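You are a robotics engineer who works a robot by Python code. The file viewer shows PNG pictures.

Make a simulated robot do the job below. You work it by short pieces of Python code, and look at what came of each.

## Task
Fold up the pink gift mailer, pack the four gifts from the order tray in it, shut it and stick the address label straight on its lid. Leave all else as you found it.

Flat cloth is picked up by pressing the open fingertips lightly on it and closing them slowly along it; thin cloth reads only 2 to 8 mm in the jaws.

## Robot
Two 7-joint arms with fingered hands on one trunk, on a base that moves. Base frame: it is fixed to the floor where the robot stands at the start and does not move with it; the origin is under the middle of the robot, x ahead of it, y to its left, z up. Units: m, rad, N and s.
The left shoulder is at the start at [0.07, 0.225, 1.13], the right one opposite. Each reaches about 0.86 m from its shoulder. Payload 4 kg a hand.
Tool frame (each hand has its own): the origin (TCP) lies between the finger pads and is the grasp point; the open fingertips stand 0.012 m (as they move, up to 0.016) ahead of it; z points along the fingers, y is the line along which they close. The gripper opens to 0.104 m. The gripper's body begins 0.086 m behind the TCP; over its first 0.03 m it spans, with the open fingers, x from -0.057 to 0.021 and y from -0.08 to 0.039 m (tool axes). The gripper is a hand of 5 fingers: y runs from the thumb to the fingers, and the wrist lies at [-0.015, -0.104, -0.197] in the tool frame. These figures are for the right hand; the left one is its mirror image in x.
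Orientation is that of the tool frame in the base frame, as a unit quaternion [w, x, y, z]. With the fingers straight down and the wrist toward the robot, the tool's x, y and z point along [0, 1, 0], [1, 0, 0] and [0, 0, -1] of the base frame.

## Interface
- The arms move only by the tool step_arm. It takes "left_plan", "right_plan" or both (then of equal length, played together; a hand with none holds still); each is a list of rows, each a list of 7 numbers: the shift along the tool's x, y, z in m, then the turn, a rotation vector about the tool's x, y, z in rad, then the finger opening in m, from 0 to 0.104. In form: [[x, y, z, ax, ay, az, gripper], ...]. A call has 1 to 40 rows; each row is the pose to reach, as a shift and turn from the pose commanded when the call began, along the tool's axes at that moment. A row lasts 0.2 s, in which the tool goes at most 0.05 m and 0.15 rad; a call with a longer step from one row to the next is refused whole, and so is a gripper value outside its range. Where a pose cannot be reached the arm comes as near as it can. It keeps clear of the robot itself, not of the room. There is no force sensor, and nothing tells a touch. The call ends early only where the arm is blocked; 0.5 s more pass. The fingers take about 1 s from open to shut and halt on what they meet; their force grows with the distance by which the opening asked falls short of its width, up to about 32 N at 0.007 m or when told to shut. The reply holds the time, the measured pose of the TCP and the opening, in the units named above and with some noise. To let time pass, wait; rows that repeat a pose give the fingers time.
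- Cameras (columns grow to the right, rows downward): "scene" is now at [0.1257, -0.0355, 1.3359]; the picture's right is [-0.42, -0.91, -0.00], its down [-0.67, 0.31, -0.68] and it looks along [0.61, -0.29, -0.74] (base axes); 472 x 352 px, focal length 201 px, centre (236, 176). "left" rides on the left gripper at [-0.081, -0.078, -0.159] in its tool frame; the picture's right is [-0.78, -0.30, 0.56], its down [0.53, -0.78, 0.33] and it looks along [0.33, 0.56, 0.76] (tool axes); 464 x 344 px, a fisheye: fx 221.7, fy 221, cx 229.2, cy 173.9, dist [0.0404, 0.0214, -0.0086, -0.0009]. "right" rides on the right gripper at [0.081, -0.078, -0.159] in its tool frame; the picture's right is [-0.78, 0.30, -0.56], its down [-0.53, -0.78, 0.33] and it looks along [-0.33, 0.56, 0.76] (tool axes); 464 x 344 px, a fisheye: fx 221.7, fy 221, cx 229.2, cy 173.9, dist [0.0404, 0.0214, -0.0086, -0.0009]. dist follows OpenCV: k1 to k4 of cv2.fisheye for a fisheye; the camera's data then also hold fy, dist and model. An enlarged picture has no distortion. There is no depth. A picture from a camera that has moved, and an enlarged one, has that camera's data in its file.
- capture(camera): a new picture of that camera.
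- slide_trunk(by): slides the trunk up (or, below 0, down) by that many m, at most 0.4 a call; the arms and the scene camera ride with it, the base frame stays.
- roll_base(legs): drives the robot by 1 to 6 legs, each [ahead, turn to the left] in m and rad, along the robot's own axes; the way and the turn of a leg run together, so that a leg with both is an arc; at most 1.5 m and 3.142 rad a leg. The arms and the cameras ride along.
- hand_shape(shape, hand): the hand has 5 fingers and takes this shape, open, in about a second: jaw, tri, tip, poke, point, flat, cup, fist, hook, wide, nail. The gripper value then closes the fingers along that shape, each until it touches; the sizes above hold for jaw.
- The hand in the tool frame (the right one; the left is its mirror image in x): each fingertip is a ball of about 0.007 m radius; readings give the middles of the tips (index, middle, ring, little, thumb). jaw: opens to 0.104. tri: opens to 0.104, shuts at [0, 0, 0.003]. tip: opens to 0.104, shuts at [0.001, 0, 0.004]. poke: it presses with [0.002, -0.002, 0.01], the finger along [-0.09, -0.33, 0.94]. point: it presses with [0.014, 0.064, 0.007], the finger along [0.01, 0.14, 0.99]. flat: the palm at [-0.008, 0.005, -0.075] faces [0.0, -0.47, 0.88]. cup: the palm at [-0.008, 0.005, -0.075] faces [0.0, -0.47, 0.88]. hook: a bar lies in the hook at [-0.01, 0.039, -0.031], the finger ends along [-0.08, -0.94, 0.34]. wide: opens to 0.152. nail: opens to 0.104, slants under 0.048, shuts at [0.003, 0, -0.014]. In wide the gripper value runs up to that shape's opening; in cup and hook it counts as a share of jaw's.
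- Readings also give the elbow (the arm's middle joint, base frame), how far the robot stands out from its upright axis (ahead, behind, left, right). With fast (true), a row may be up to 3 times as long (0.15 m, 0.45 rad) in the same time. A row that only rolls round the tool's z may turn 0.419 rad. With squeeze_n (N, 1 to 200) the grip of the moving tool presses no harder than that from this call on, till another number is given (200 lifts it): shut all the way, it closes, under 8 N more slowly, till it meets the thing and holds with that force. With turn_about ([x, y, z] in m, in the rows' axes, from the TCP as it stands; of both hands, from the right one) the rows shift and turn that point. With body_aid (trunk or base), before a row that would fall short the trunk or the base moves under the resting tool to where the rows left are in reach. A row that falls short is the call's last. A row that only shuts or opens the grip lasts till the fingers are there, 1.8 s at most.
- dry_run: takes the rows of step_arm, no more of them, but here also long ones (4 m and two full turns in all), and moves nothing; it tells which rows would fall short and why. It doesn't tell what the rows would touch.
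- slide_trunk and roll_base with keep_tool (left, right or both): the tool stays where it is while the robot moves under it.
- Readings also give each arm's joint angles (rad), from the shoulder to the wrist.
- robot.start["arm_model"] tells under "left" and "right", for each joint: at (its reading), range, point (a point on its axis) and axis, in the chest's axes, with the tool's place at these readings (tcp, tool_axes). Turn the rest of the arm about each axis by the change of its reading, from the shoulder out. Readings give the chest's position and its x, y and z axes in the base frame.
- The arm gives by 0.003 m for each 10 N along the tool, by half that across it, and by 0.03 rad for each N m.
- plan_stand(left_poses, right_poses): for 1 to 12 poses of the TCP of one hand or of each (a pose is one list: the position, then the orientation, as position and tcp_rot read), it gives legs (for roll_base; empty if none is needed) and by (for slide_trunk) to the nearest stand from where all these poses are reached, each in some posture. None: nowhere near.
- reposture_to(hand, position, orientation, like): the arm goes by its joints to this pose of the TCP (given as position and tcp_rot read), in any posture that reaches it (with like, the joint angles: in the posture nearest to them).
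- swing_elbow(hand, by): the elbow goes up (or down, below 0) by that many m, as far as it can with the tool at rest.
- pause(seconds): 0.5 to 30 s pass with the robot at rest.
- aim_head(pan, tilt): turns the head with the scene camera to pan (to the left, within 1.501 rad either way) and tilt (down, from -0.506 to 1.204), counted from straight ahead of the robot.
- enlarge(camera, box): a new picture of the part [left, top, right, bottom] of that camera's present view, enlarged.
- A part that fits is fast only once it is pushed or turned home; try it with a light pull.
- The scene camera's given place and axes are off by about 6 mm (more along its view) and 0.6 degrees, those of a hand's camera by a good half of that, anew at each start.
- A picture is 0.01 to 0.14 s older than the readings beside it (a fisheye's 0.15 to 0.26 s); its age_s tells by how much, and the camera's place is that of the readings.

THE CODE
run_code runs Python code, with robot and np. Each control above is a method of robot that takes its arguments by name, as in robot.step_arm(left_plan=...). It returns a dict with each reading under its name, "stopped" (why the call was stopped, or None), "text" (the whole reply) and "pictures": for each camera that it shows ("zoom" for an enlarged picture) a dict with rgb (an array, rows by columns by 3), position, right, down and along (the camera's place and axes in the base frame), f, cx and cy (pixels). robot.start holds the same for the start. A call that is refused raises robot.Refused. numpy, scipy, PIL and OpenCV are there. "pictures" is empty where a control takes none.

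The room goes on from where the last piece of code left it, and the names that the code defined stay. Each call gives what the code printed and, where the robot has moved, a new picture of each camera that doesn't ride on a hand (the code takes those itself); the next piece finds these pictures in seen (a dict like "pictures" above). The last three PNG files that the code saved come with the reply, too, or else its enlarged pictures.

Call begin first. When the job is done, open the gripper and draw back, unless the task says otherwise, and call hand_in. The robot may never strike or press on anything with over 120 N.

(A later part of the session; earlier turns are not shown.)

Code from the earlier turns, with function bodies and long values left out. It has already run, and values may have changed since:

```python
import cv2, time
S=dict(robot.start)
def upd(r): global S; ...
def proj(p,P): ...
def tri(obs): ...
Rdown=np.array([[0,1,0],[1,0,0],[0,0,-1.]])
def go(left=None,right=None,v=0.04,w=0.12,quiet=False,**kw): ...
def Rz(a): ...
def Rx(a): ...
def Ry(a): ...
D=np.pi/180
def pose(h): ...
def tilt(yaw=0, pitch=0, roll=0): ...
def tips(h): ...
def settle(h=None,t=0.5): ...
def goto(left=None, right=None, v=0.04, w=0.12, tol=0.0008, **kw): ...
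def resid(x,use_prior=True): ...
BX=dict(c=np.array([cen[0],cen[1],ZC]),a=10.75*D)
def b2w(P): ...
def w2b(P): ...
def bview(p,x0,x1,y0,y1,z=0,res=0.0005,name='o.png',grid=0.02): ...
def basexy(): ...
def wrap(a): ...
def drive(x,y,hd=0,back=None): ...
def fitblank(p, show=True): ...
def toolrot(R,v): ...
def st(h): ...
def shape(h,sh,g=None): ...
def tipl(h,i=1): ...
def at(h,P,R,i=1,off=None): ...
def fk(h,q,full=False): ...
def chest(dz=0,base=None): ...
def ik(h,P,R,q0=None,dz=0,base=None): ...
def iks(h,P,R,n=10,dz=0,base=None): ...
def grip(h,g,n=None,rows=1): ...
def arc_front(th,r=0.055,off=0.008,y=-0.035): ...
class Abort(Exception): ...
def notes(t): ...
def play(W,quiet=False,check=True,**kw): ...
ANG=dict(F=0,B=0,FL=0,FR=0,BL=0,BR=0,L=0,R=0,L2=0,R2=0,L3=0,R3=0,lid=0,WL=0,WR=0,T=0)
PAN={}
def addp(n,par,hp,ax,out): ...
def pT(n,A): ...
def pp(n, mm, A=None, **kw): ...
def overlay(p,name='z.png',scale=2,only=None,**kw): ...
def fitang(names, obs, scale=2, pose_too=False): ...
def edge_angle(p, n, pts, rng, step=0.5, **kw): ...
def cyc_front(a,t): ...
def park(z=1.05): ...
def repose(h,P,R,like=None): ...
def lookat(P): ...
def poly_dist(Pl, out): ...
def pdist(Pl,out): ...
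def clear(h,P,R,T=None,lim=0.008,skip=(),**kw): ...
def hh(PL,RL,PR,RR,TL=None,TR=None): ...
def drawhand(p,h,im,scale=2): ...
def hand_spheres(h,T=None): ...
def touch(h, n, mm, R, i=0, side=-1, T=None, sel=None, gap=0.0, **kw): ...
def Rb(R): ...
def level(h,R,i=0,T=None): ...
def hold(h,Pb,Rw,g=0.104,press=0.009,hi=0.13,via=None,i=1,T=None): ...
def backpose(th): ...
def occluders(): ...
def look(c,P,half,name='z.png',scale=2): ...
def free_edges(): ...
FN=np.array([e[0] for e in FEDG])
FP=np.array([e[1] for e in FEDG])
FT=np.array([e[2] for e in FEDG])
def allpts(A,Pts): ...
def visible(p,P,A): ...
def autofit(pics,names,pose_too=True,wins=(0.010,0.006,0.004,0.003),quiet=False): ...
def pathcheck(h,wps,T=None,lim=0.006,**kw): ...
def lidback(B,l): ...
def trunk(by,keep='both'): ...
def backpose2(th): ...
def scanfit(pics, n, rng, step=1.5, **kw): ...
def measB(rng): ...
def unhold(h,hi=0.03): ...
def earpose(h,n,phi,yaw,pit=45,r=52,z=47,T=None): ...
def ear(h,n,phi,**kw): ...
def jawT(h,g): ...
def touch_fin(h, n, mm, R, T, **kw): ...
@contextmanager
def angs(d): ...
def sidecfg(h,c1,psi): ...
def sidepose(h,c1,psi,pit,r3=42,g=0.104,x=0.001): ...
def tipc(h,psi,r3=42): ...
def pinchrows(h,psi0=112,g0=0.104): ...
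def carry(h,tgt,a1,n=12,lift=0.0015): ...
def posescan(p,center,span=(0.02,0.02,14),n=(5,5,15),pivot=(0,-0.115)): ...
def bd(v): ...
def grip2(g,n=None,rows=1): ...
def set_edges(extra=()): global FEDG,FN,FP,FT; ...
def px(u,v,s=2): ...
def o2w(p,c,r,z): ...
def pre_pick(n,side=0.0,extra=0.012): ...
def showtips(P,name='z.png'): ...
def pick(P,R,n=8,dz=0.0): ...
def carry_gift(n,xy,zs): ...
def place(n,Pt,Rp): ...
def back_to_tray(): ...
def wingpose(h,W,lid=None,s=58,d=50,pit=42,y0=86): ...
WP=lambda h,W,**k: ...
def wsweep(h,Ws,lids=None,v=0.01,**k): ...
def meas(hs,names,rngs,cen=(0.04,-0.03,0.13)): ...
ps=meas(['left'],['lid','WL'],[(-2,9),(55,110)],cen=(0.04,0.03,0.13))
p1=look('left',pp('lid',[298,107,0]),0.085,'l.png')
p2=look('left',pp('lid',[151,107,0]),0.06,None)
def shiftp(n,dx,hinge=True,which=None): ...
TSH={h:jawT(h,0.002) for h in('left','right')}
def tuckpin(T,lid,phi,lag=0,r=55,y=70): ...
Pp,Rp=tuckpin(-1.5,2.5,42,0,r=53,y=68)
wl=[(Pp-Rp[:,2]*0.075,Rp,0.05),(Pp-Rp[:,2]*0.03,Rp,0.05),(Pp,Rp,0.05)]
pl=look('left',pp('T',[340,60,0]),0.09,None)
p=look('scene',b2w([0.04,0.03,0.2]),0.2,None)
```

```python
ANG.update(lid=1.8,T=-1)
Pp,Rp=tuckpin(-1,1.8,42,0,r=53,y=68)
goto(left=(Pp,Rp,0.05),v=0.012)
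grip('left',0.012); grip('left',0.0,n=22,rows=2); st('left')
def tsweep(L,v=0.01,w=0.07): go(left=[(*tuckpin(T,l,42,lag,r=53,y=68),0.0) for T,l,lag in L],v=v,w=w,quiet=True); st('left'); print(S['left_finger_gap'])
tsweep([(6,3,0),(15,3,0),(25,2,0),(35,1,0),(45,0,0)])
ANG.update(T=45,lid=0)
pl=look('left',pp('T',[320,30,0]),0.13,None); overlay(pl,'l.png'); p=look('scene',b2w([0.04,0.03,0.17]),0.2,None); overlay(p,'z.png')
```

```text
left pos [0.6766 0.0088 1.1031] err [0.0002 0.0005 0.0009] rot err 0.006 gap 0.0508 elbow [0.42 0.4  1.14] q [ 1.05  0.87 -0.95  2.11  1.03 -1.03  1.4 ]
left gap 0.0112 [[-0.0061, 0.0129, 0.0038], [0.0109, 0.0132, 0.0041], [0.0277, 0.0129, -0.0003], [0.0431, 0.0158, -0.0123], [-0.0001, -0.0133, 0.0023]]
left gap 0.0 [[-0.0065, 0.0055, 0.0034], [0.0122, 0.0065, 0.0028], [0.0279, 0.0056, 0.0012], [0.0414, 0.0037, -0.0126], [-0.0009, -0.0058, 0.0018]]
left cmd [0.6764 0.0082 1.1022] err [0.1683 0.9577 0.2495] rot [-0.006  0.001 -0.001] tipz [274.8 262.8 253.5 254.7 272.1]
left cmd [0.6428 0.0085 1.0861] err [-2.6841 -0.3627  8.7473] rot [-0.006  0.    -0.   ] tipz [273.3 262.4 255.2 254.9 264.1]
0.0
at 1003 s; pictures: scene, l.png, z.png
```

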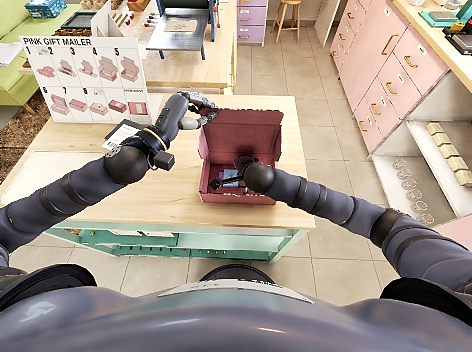

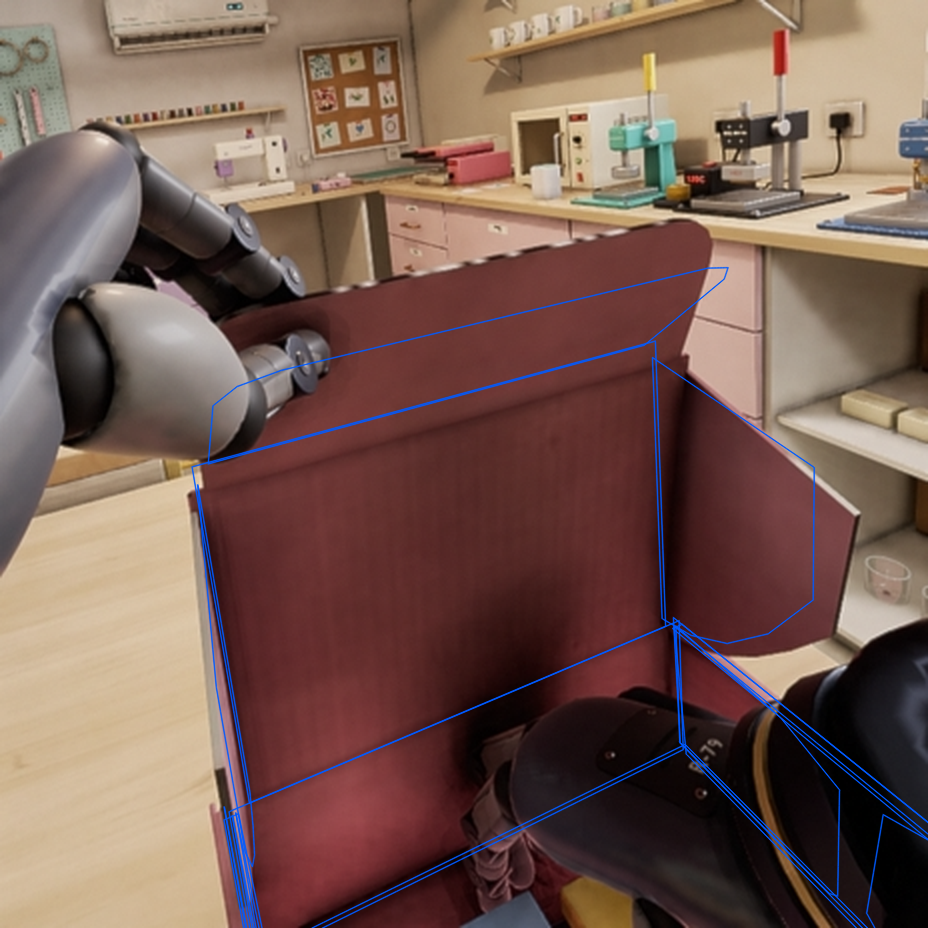

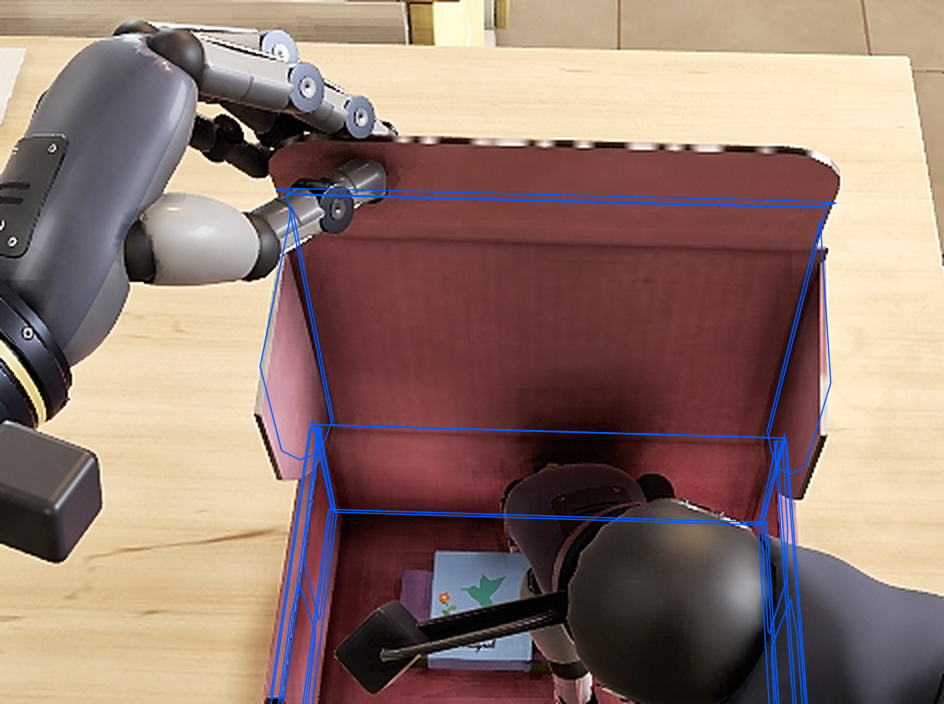

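```python
def fit2(ps,n1,r1,n2,r2,step=2):
    Ms=[]
    for p in ps:
        g=cv2.GaussianBlur(p['rgb'].astype(np.float32),(0,0),1.5); Ms.append((cv2.Sobel(g,cv2.CV_32F,1,0),cv2.Sobel(g,cv2.CV_32F,0,1)))
    sel=np.isin(FN,['lid','T','WL','WR']); best=[]
    for a in np.arange(r1[0],r1[1]+.1,step/2):
        for b in np.arange(r2[0],r2[1]+.1,step):
            A={**ANG,n1:a,n2:b}; P=allpts(A,FP); P2=allpts(A,FP+FT); sc=[]
            for p,(gx,gy) in zip(ps,Ms):
                k=visible(p,P,A)&sel
                if not k.any(): continue
                uv=proj(p,P[k]); t=proj(p,P2[k])-uv; t/=np.linalg.norm(t,axis=1)[:,None]+1e-9; i,j=np.round(uv[:,1]).astype(int),np.round(uv[:,0]).astype(int)
                sc+=list(np.minimum(np.linalg.norm(-gx[i,j]*t[:,1:]+gy[i,j]*t[:,:1],axis=1),120))
            best.append((np.sum(sc)/(len(sc)+4),a,b))
    best.sort(reverse=True); ANG[n1],ANG[n2]=float(best[0][1]),float(best[0][2]); print(np.round(best[:3],1).tolist())
fit2([pl,p],'lid',(4,16),'T',(0,30))
autofit([pl,p],['lid','T'],pose_too=False,wins=(0.005,0.003)); overlay(pl,'l.png'); overlay(p,'z.png')
upd(robot.pause(seconds=0.5)); st('left'); print(S['left_fingertips']); st('right')
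```

```text
[[95.5, 7.0, 12.0], [94.9, 8.0, 8.0], [93.7, 9.0, 6.0]]
{'lid': 7.5, 'T': 10.4} [ 0.6052 -0.0612] -0.51 n 173 med 0.9
left cmd [0.6428 0.0085 1.0861] err [-2.2734 -0.3271  8.3473] rot [-0.006  0.    -0.   ] tipz [272.4 262.1 254.8 254.5 263.4]
[[-0.0068, 0.0101, 0.0055], [0.0108, 0.0058, 0.0035], [0.0272, 0.003, -0.0013], [0.0414, 0.0037, -0.0126], [-0.0029, -0.0031, 0.0012]]
right cmd [ 0.6047 -0.0662  0.8222] err [ 0.0994  0.2647 11.6045] rot [-0.004 -0.002 -0.004] tipz [ 2.4  1.   4.1 21.1 -0.2]
at 1004 s; pictures: scene, l.png, z.png
```

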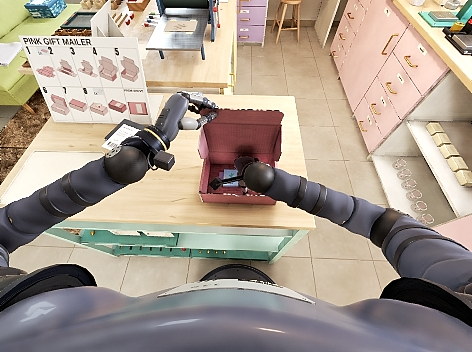

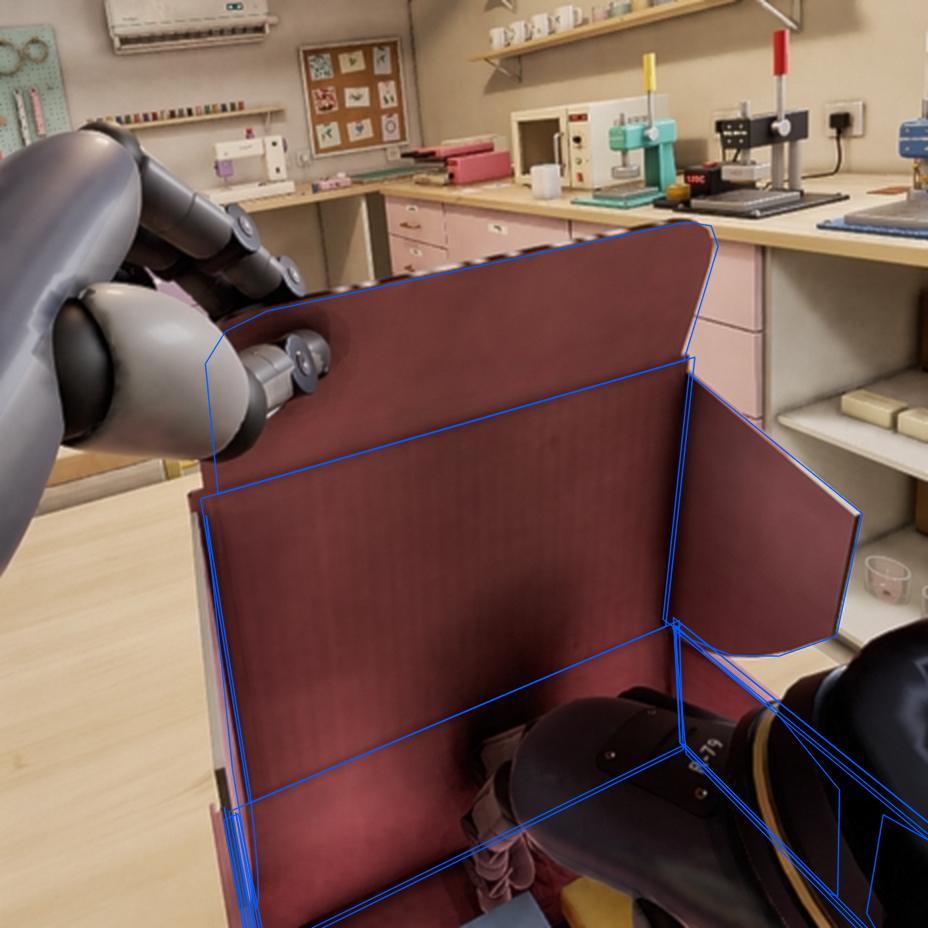

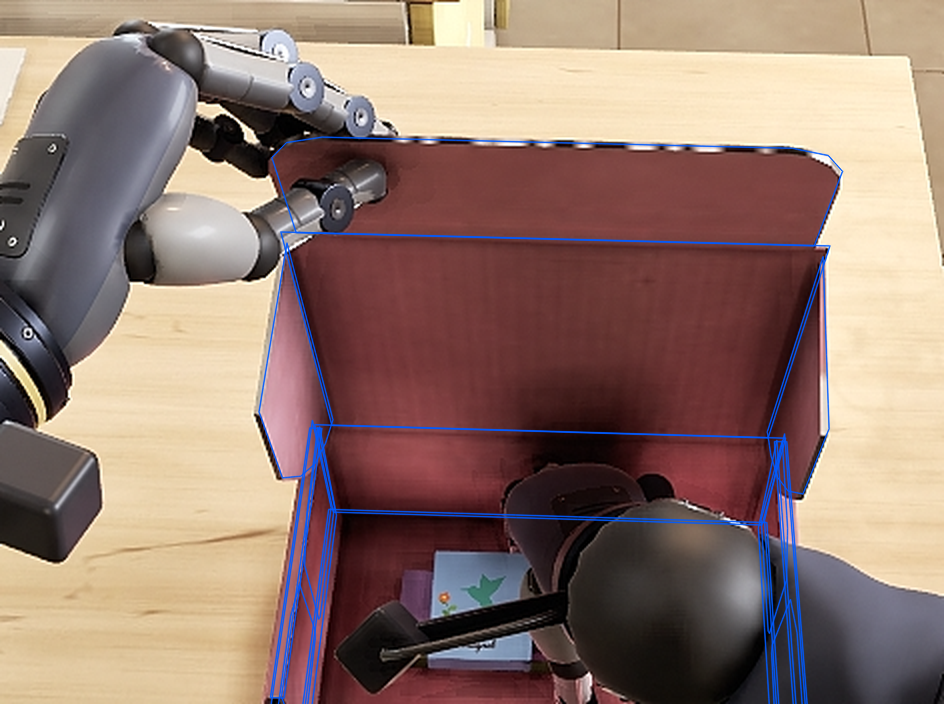

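```python
tsweep([(47,4,5),(49,8,11)],v=0.005)
def mT(l,T,dl=8,dT=30):
    global pl,p
    pl=look('left',pp('T',[320,20,0],lid=l,T=T)-[0,0,0.03],0.14,None); p=look('scene',b2w([0.03,0.03,0.16]),0.2,None)
    fit2([pl,p],'lid',(l-dl,l+dl),'T',(T-dT,T+dT),step=3)
    autofit([pl,p],['lid','T'],pose_too=False,wins=(0.005,0.003)); overlay(pl,'l.png'); overlay(p,'z.png')
mT(11,35)
```

```text
left cmd [0.6151 0.0088 1.076 ] err [-2.8263  1.1096  9.3362] rot [-0.009  0.001  0.008] tipz [264.1 252.4 246.6 245.9 254.7]
0.0
[[97.4, 16.5, 8.0], [93.8, 18.0, 5.0], [91.7, 15.0, 14.0]]
{'lid': 17.3, 'T': 5.8} [ 0.6052 -0.0612] -0.51 n 176 med 0.78
at 1005 s; pictures: scene, l.png, z.png
```

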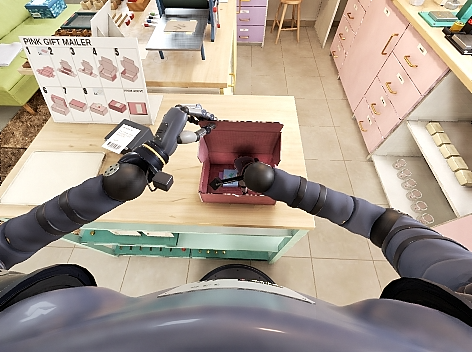

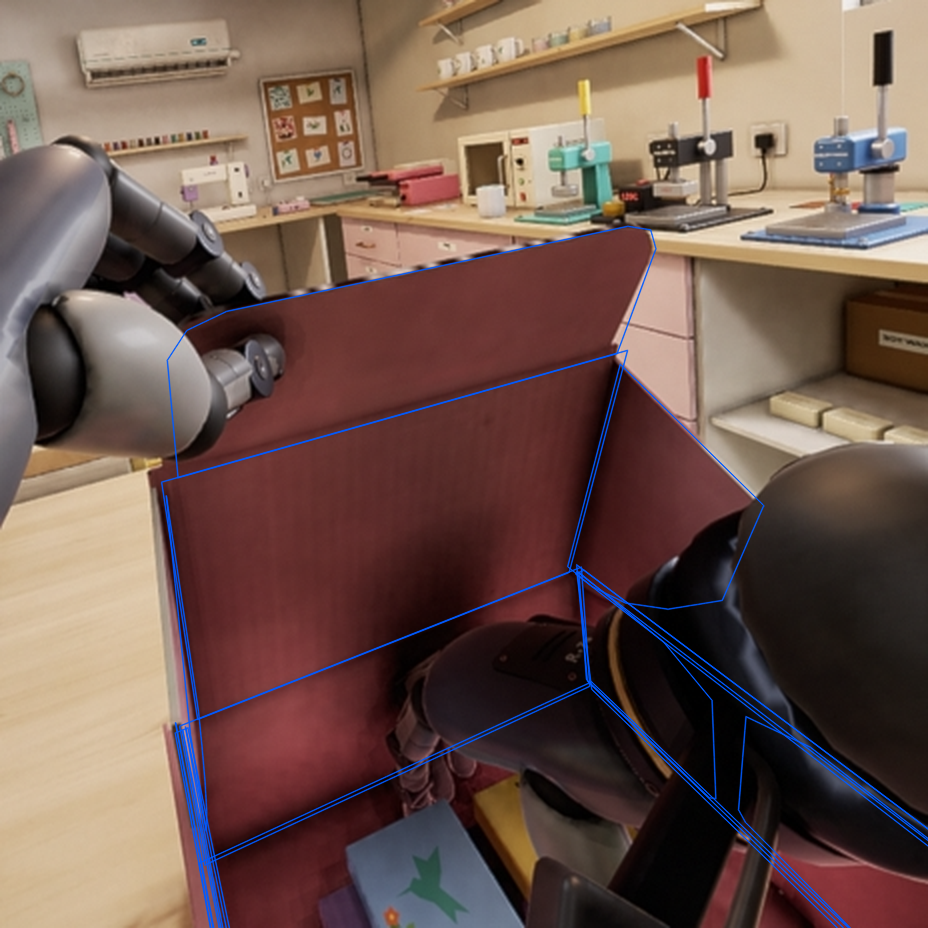

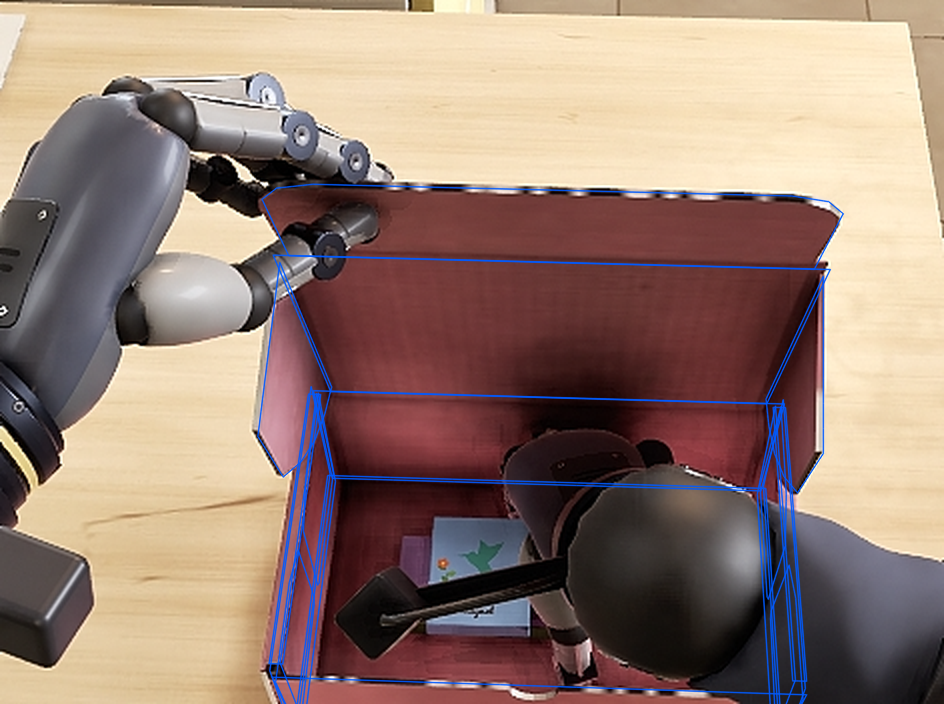

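```python
Pq,Rq=tuckpin(6,14,42,-20,r=50,y=68); go(left=(Pq,Rq,0.0),v=0.005,w=0.06,quiet=True); st('left')
Pq,Rq=tuckpin(2,5,42,0,r=50,y=68); go(left=(Pq,Rq,0.0),v=0.008,w=0.06,quiet=True); st('left')
grip('left',0.04)
go(left=(Pq-Rq[:,2]*0.06,Rq,0.04),v=0.02,quiet=True)
shape('left','tip',0.04); grip('left',0.0); TTIP=np.array(S['left_fingertips']); grip('left',0.04)
mT(5,2,6,9)
```

```text
left cmd [0.6273 0.0086 1.0913] err [0.2499 0.1349 2.234 ] rot [ 0.     0.005 -0.004] tipz [270.2 259.6 253.4 252.4 260.6]
left cmd [0.6625 0.0083 1.0983] err [ 0.7311 -0.0556  0.2271] rot [ 0.001  0.008 -0.003] tipz [270.9 259.5 252.  251.5 265. ]
left gap 0.0399 [[-0.006, 0.027, 0.0038], [0.0109, 0.0272, 0.004], [0.0284, 0.0274, 0.0001], [0.0429, 0.0291, -0.0133], [-0.0005, -0.0268, 0.0028]]
left tip [[-0.0011, 0.0581, 0.0025], [0.0092, -0.0028, -0.0455], [0.0253, -0.0079, -0.0512], [0.0362, -0.0075, -0.0568], [0.0002, -0.0594, 0.0018]] 0.0981
left gap 0.0 [[-0.0019, 0.0026, 0.0039], [0.0093, -0.0051, -0.0475], [0.0249, -0.0073, -0.0558], [0.036, -0.0075, -0.0614], [0.0005, -0.0073, 0.0036]]
left gap 0.0411 [[-0.0003, 0.027, 0.0044], [0.0093, -0.0051, -0.0475], [0.025, -0.0071, -0.0551], [0.0359, -0.0079, -0.0625], [-0.0001, -0.0282, 0.003]]
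[[92.3, 6.5, -4.0], [82.9, 5.0, 2.0], [78.1, 8.0, -7.0]]
{'lid': 6.1, 'T': -2.7} [ 0.6052 -0.0612] -0.51 n 236 med 0.95
at 1019 s; pictures: scene, l.png, z.png
```

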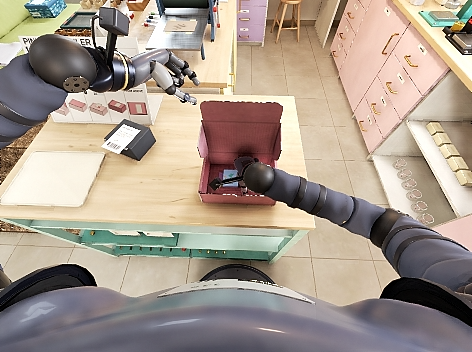

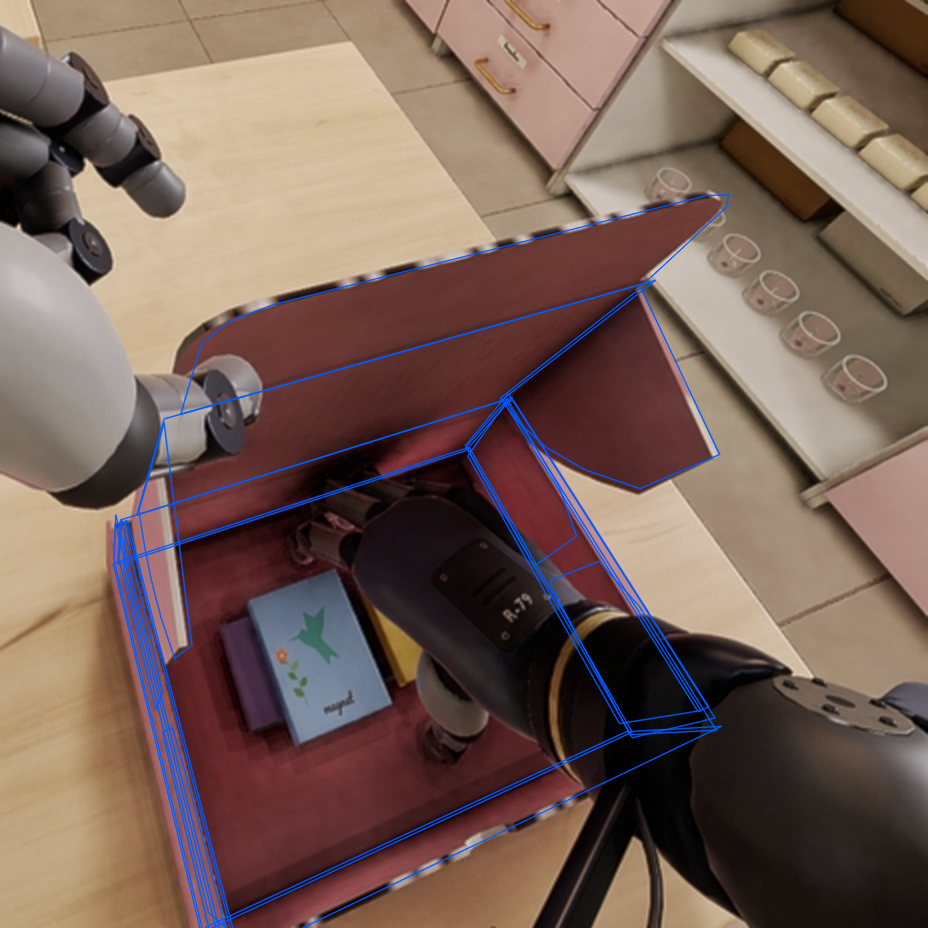

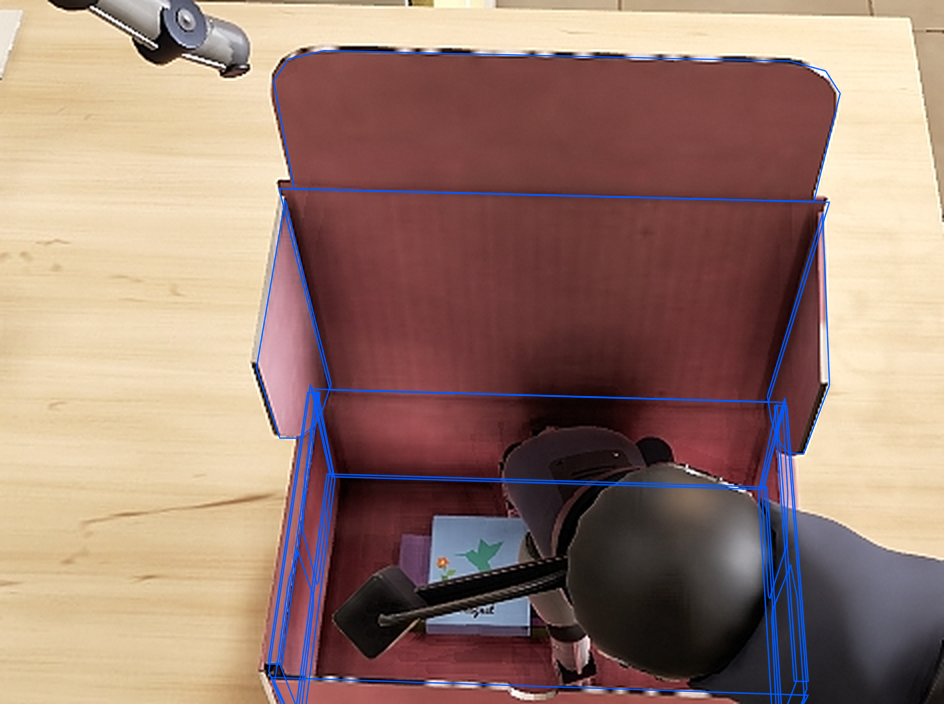

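```python
ANG.update(lid=5.3,T=-1)
Pp,Rp=tuckpin(-1,5.3,42,0,r=53,y=72)
goto(left=[(Pp-Rp[:,2]*0.03,Rp,0.04),(Pp,Rp,0.04)],v=0.015)
grip('left',0.012); grip('left',0.0,n=30,rows=2); st('left')
def tsweep(L,v=0.01,w=0.07,r=53): go(left=[(*tuckpin(T,l,42,lag,r=r,y=72),0.0) for T,l,lag in L],v=v,w=w,quiet=True); st('left'); print(S['left_finger_gap'],S['left_fingertips'][0],S['left_fingertips'][4])
tsweep([(6,8,-8),(15,9,-12),(25,8,-10),(35,6,-6),(42,5,-3)])
mT(9,27,8,24)
```

```text
left pos [0.664  0.0127 1.101 ] err [ 0.0001  0.0004 -0.0004] rot err 0.004 gap 0.0411 elbow [0.41 0.42 1.14] q [ 1.    0.92 -0.94  2.19  0.95 -0.99  1.42]
left gap 0.0094 [[-0.003, 0.0066, 0.002], [0.0088, -0.0028, -0.0528], [0.0254, -0.0072, -0.0614], [0.0359, -0.0065, -0.0667], [-0.0008, -0.007, 0.001]]
left gap 0.0081 [[-0.0023, 0.0055, 0.0015], [0.0089, -0.0017, -0.0581], [0.025, -0.0046, -0.0657], [0.0374, -0.0062, -0.0698], [-0.0012, -0.0063, 0.0007]]
left cmd [0.664  0.0123 1.1014] err [ 0.3102  0.5533 -0.6368] rot [-0.001  0.004 -0.003] tipz [272.1 308.5 303.2 297.9 271.1]
left cmd [0.6284 0.0126 1.084 ] err [-2.5611  0.0185  6.0886] rot [-0.013  0.003 -0.004] tipz [265.7 282.7 277.1 274.  260.6]
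0.0076 [-0.0013, 0.0077, 0.003] [-0.0034, -0.0028, -0.0014]
[[87.5, 13.0, 9.0], [86.7, 14.5, 3.0], [86.6, 11.5, 12.0]]
{'lid': 13.3, 'T': 7.6} [ 0.6052 -0.0612] -0.51 n 176 med 0.92
at 1026 s; pictures: scene, l.png, z.png
```

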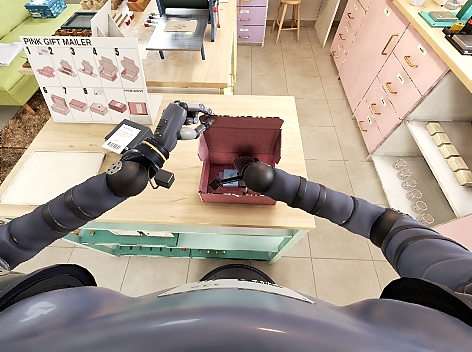

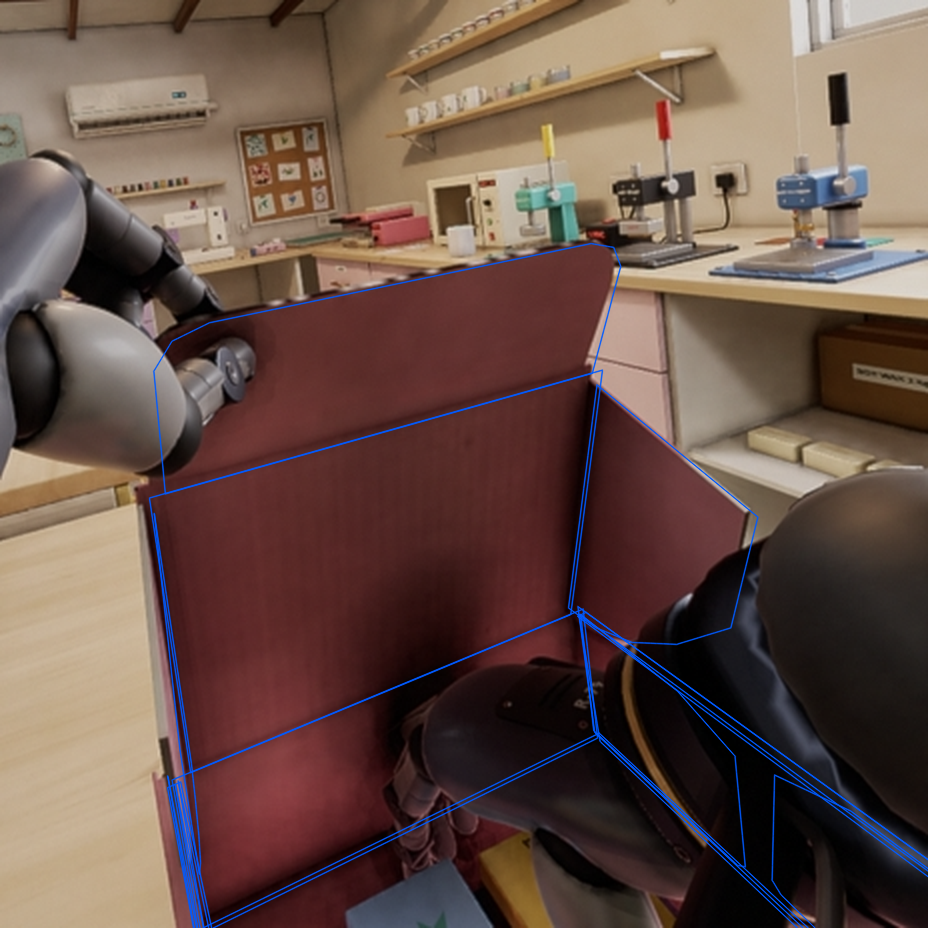

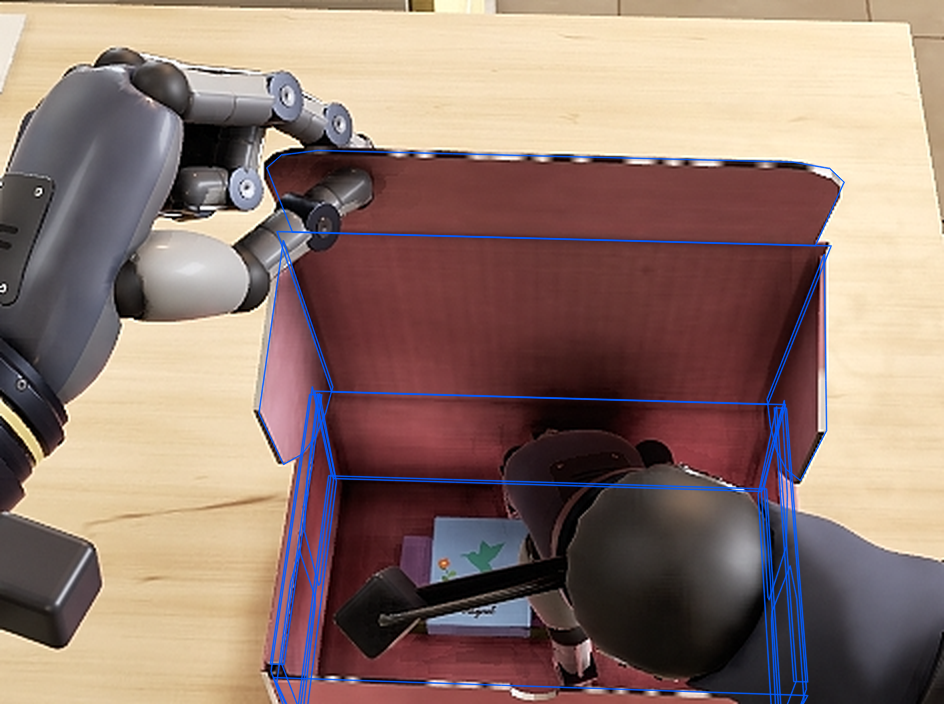

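```python
tsweep([(47,4,2),(51,3.5,5)],v=0.004)
upd(robot.pause(seconds=1.0)); st('left')
mT(8,35,9,30)
```

```text
left cmd [0.628  0.0126 1.0789] err [-3.0943  0.5102  9.4533] rot [-0.016 -0.003  0.006] tipz [264.8 281.  275.4 272.3 260.1]
0.0078 [-0.0016, 0.0084, 0.0028] [-0.004, -0.0013, -0.0011]
left cmd [0.628  0.0126 1.0789] err [-2.9051  0.5753  9.4533] rot [-0.016 -0.003  0.001] tipz [264.7 281.  275.3 272.2 259.9]
[[96.6, 12.5, 11.0], [95.0, 14.0, 5.0], [89.8, 14.0, 8.0]]
{'lid': 13.6, 'T': 7.4} [ 0.6052 -0.0612] -0.51 n 175 med 0.81
at 1028 s; pictures: scene, l.png, z.png
```

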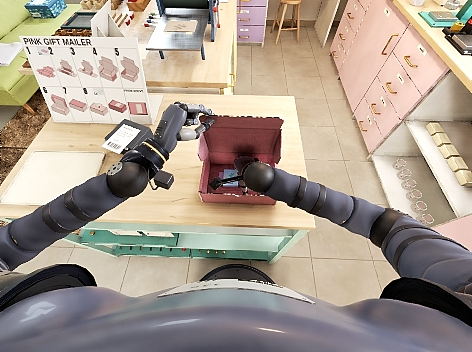

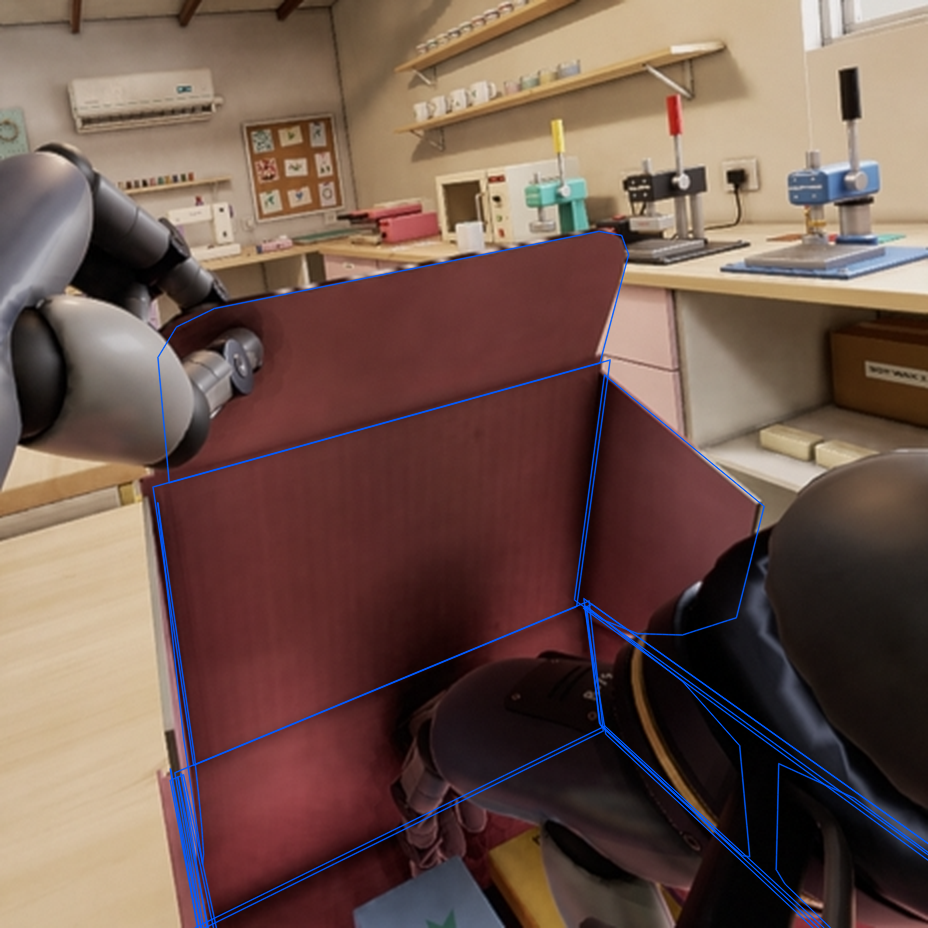

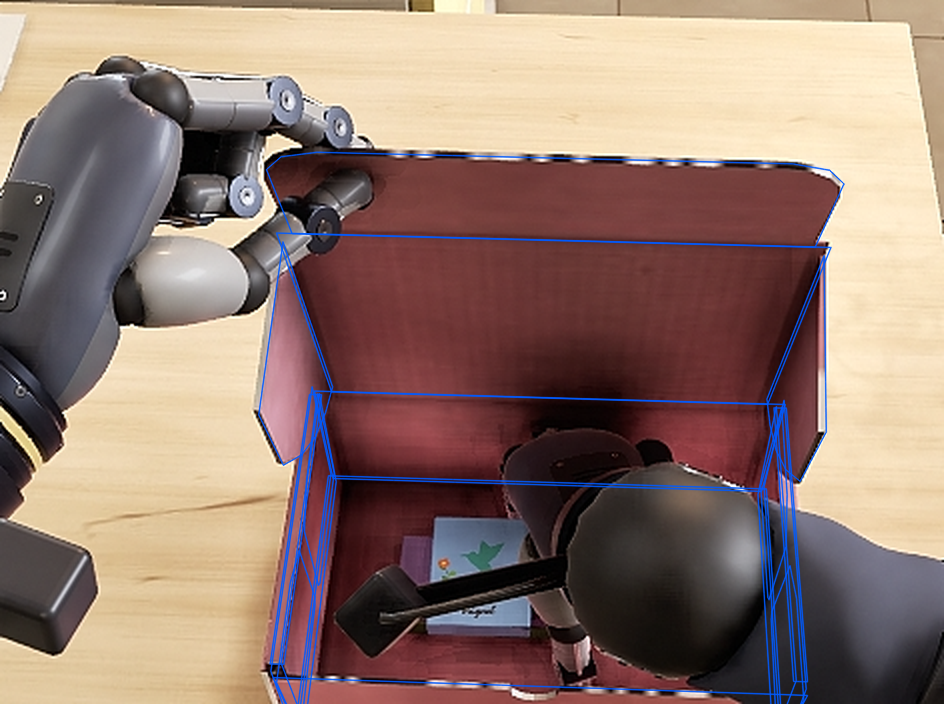

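```python
tsweep([(43,4,-12),(43,4,-26)],v=0.004,w=0.05)
upd(robot.pause(seconds=1.0)); st('left')
mT(8,32,9,27)
print((w2b(tips('left'))*1000).round(1))
```

```text
left cmd [0.6306 0.0126 1.0834] err [-3.1282  1.2235 -0.7343] rot [ 0.004  0.005 -0.008] tipz [260.9 262.7 258.4 257.1 251.9]
0.0082 [-0.0016, 0.0084, 0.0028] [-0.0035, -0.0022, -0.0004]
left cmd [0.6306 0.0126 1.0834] err [-3.0957  1.129  -0.9343] rot [ 0.004  0.001 -0.007] tipz [260.7 262.5 258.1 256.8 251.7]
[[96.1, 8.0, 29.0], [95.3, 6.5, 32.0], [85.9, 9.5, 23.0]]
{'lid': 7.8, 'T': 28.9} [ 0.6052 -0.0612] -0.51 n 155 med 0.74
[[ 25.1  72.1 267.7]
 [-14.5 120.5 269.5]
 [-10.5 137.6 265.1]
 [ -5.8 149.5 263.8]
 [ 18.4  72.8 258.7]]
at 1032 s; pictures: scene, l.png, z.png
```

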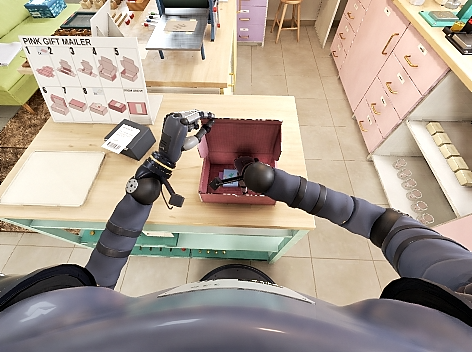

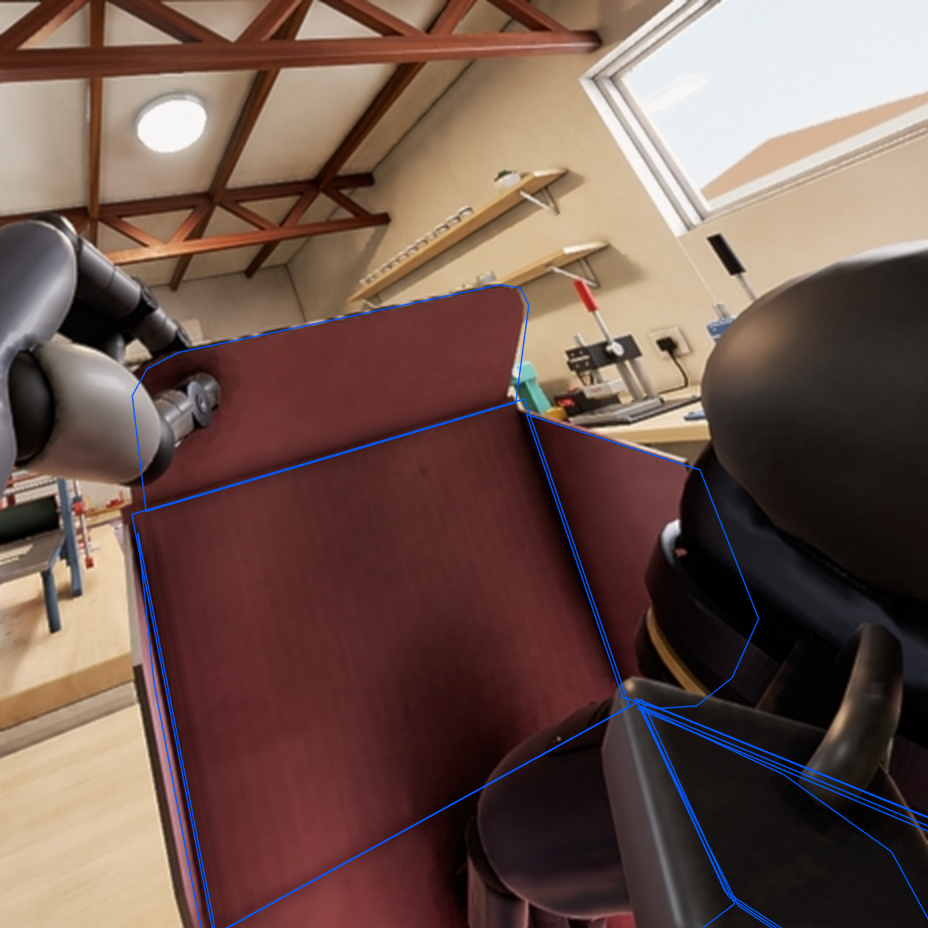

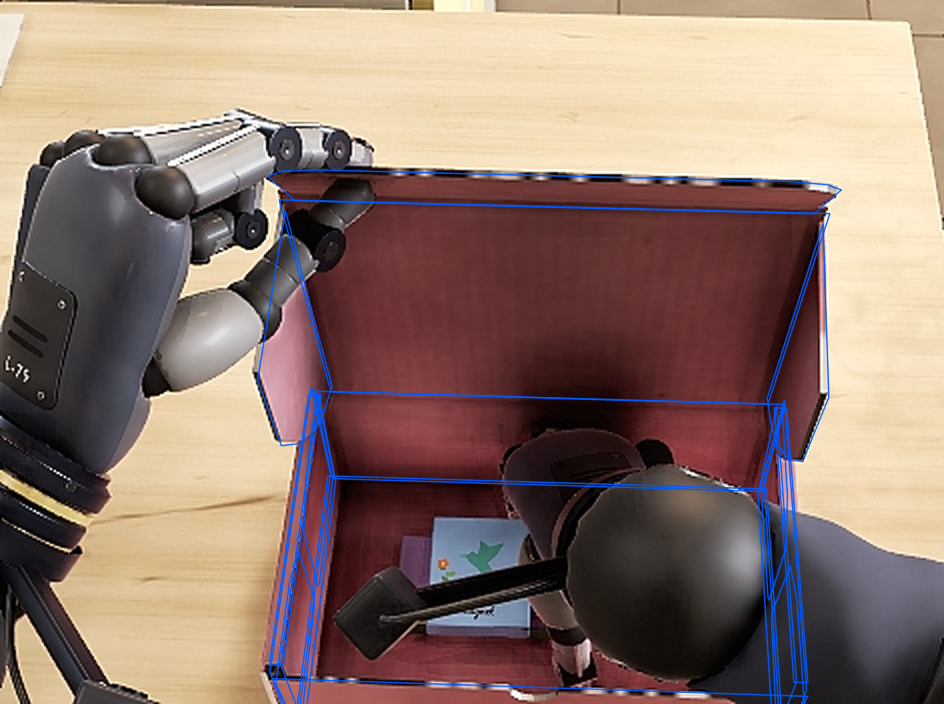

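```python
TT=np.array(S['left_fingertips'])
for T,l,lag in((55,4,-26),(72,2,-18),(85,0,-12),(96,-1,-7)):
    P,R=tuckpin(T,l,42,lag,r=53,y=72)
    with angs({'T':T,'lid':l}): c=clear('left',P,R,TT,0.01,skip=('T',))
    s=ik('left',P,R); print(T,c,hh(P,R,*pose('right'),TL=TT),s[0].round(2),s[4].round(3))
tsweep([(55,4,-26),(72,2,-18)],v=0.006,w=0.05)
mT(4,66,8,24)
```

```text
55 [] ('camera', 'camera', 49) [-0.19  0.09 -0.08  2.05 -0.88  0.6   1.28] [0.48  0.157 0.982]
72 [] ('camera', 'camera', 47) [-0.17  0.02 -0.04  1.94 -0.79  0.8   1.1 ] [0.492 0.157 0.952]
85 [] ('camera', 'camera', 52) [-0.14 -0.01 -0.01  1.84 -0.74  0.93  0.98] [0.505 0.157 0.931]
96 [] ('palm', 'camera', 62) [-0.1  -0.02  0.    1.74 -0.7   1.05  0.89] [0.519 0.157 0.911]
left cmd [0.6235 0.0127 1.0614] err [-2.7994  0.2088  1.2604] rot [-0.     0.003 -0.001] tipz [241.6 230.2 227.4 227.8 231.1]
0.0085 [-0.0016, 0.0084, 0.0028] [-0.0018, -0.002, -0.0005]
[[87.7, 5.0, 60.0], [85.2, 6.5, 54.0], [84.3, 3.5, 63.0]]
{'lid': 5.5, 'T': 58.3} [ 0.6052 -0.0612] -0.51 n 140 med 0.9
at 1034 s; pictures: scene, l.png, z.png
```

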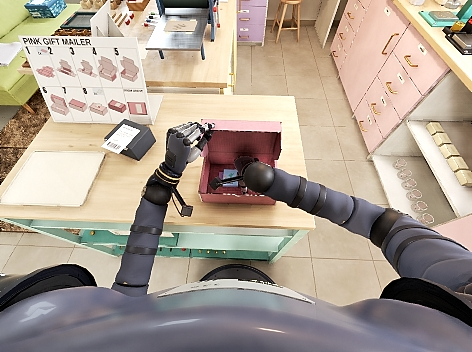

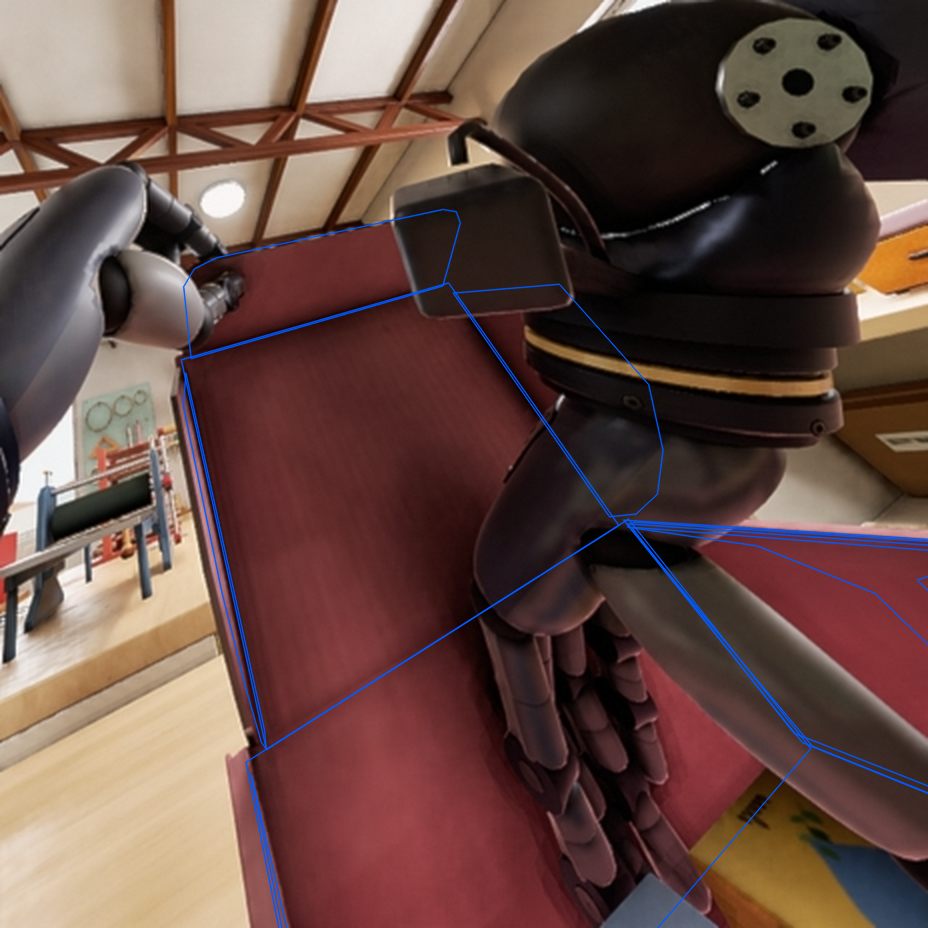

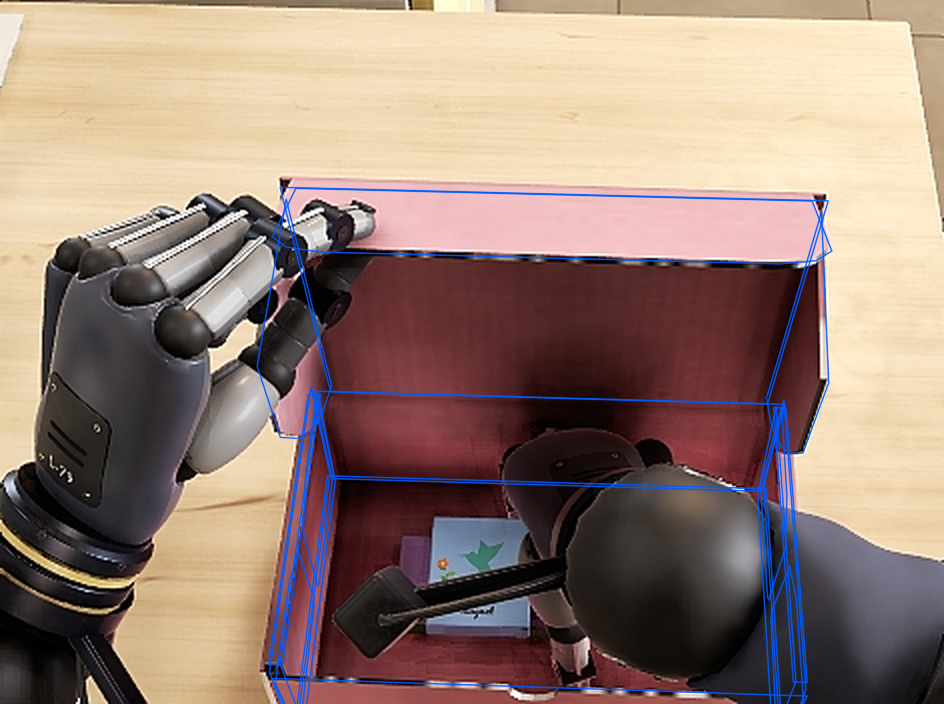

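```python
for T,l,lag in((88,1,-7),(103,0,4)):
    P,R=tuckpin(T,l,42,lag,r=53,y=72)
    with angs({'T':T-10,'lid':l+3}): c=clear('left',P,R,TT,0.025,skip=('T',))
    print(T,c,hh(P,R,*pose('right'),TL=TT))
tsweep([(88,1,-7),(103,0,4)],v=0.006,w=0.05)
upd(robot.pause(seconds=1.5))
mT(3,92,7,18); print((w2b(tips('left'))*1000).round(1))
```

```text
88 [('WL', 'thumb1', 13)] ('camera', 'camera', 55)
103 [('WL', 'thumb1', 9)] ('thumb1', 'camera', 59)
left cmd [0.6281 0.0126 1.0347] err [-1.1508 -1.1133  1.8717] rot [-0.005  0.006 -0.003] tipz [214.5 199.2 197.1 198.  203.3]
0.009 [-0.0013, 0.0074, 0.0019] [0.0005, -0.0041, 0.0016]
[[103.7, 0.5, 95.0], [94.4, 0.5, 98.0], [88.2, 2.0, 95.0]]
{'lid': 0.9, 'T': 95.3} [ 0.6052 -0.0612] -0.51 n 132 med 0.5
[[ 20.5  70.4 221.6]
 [-15.5 117.9 206.3]
 [-10.1 135.  204.2]
 [ -5.3 146.9 205.1]
 [ 23.3  71.9 210.4]]
at 1037 s; pictures: scene, l.png, z.png
```

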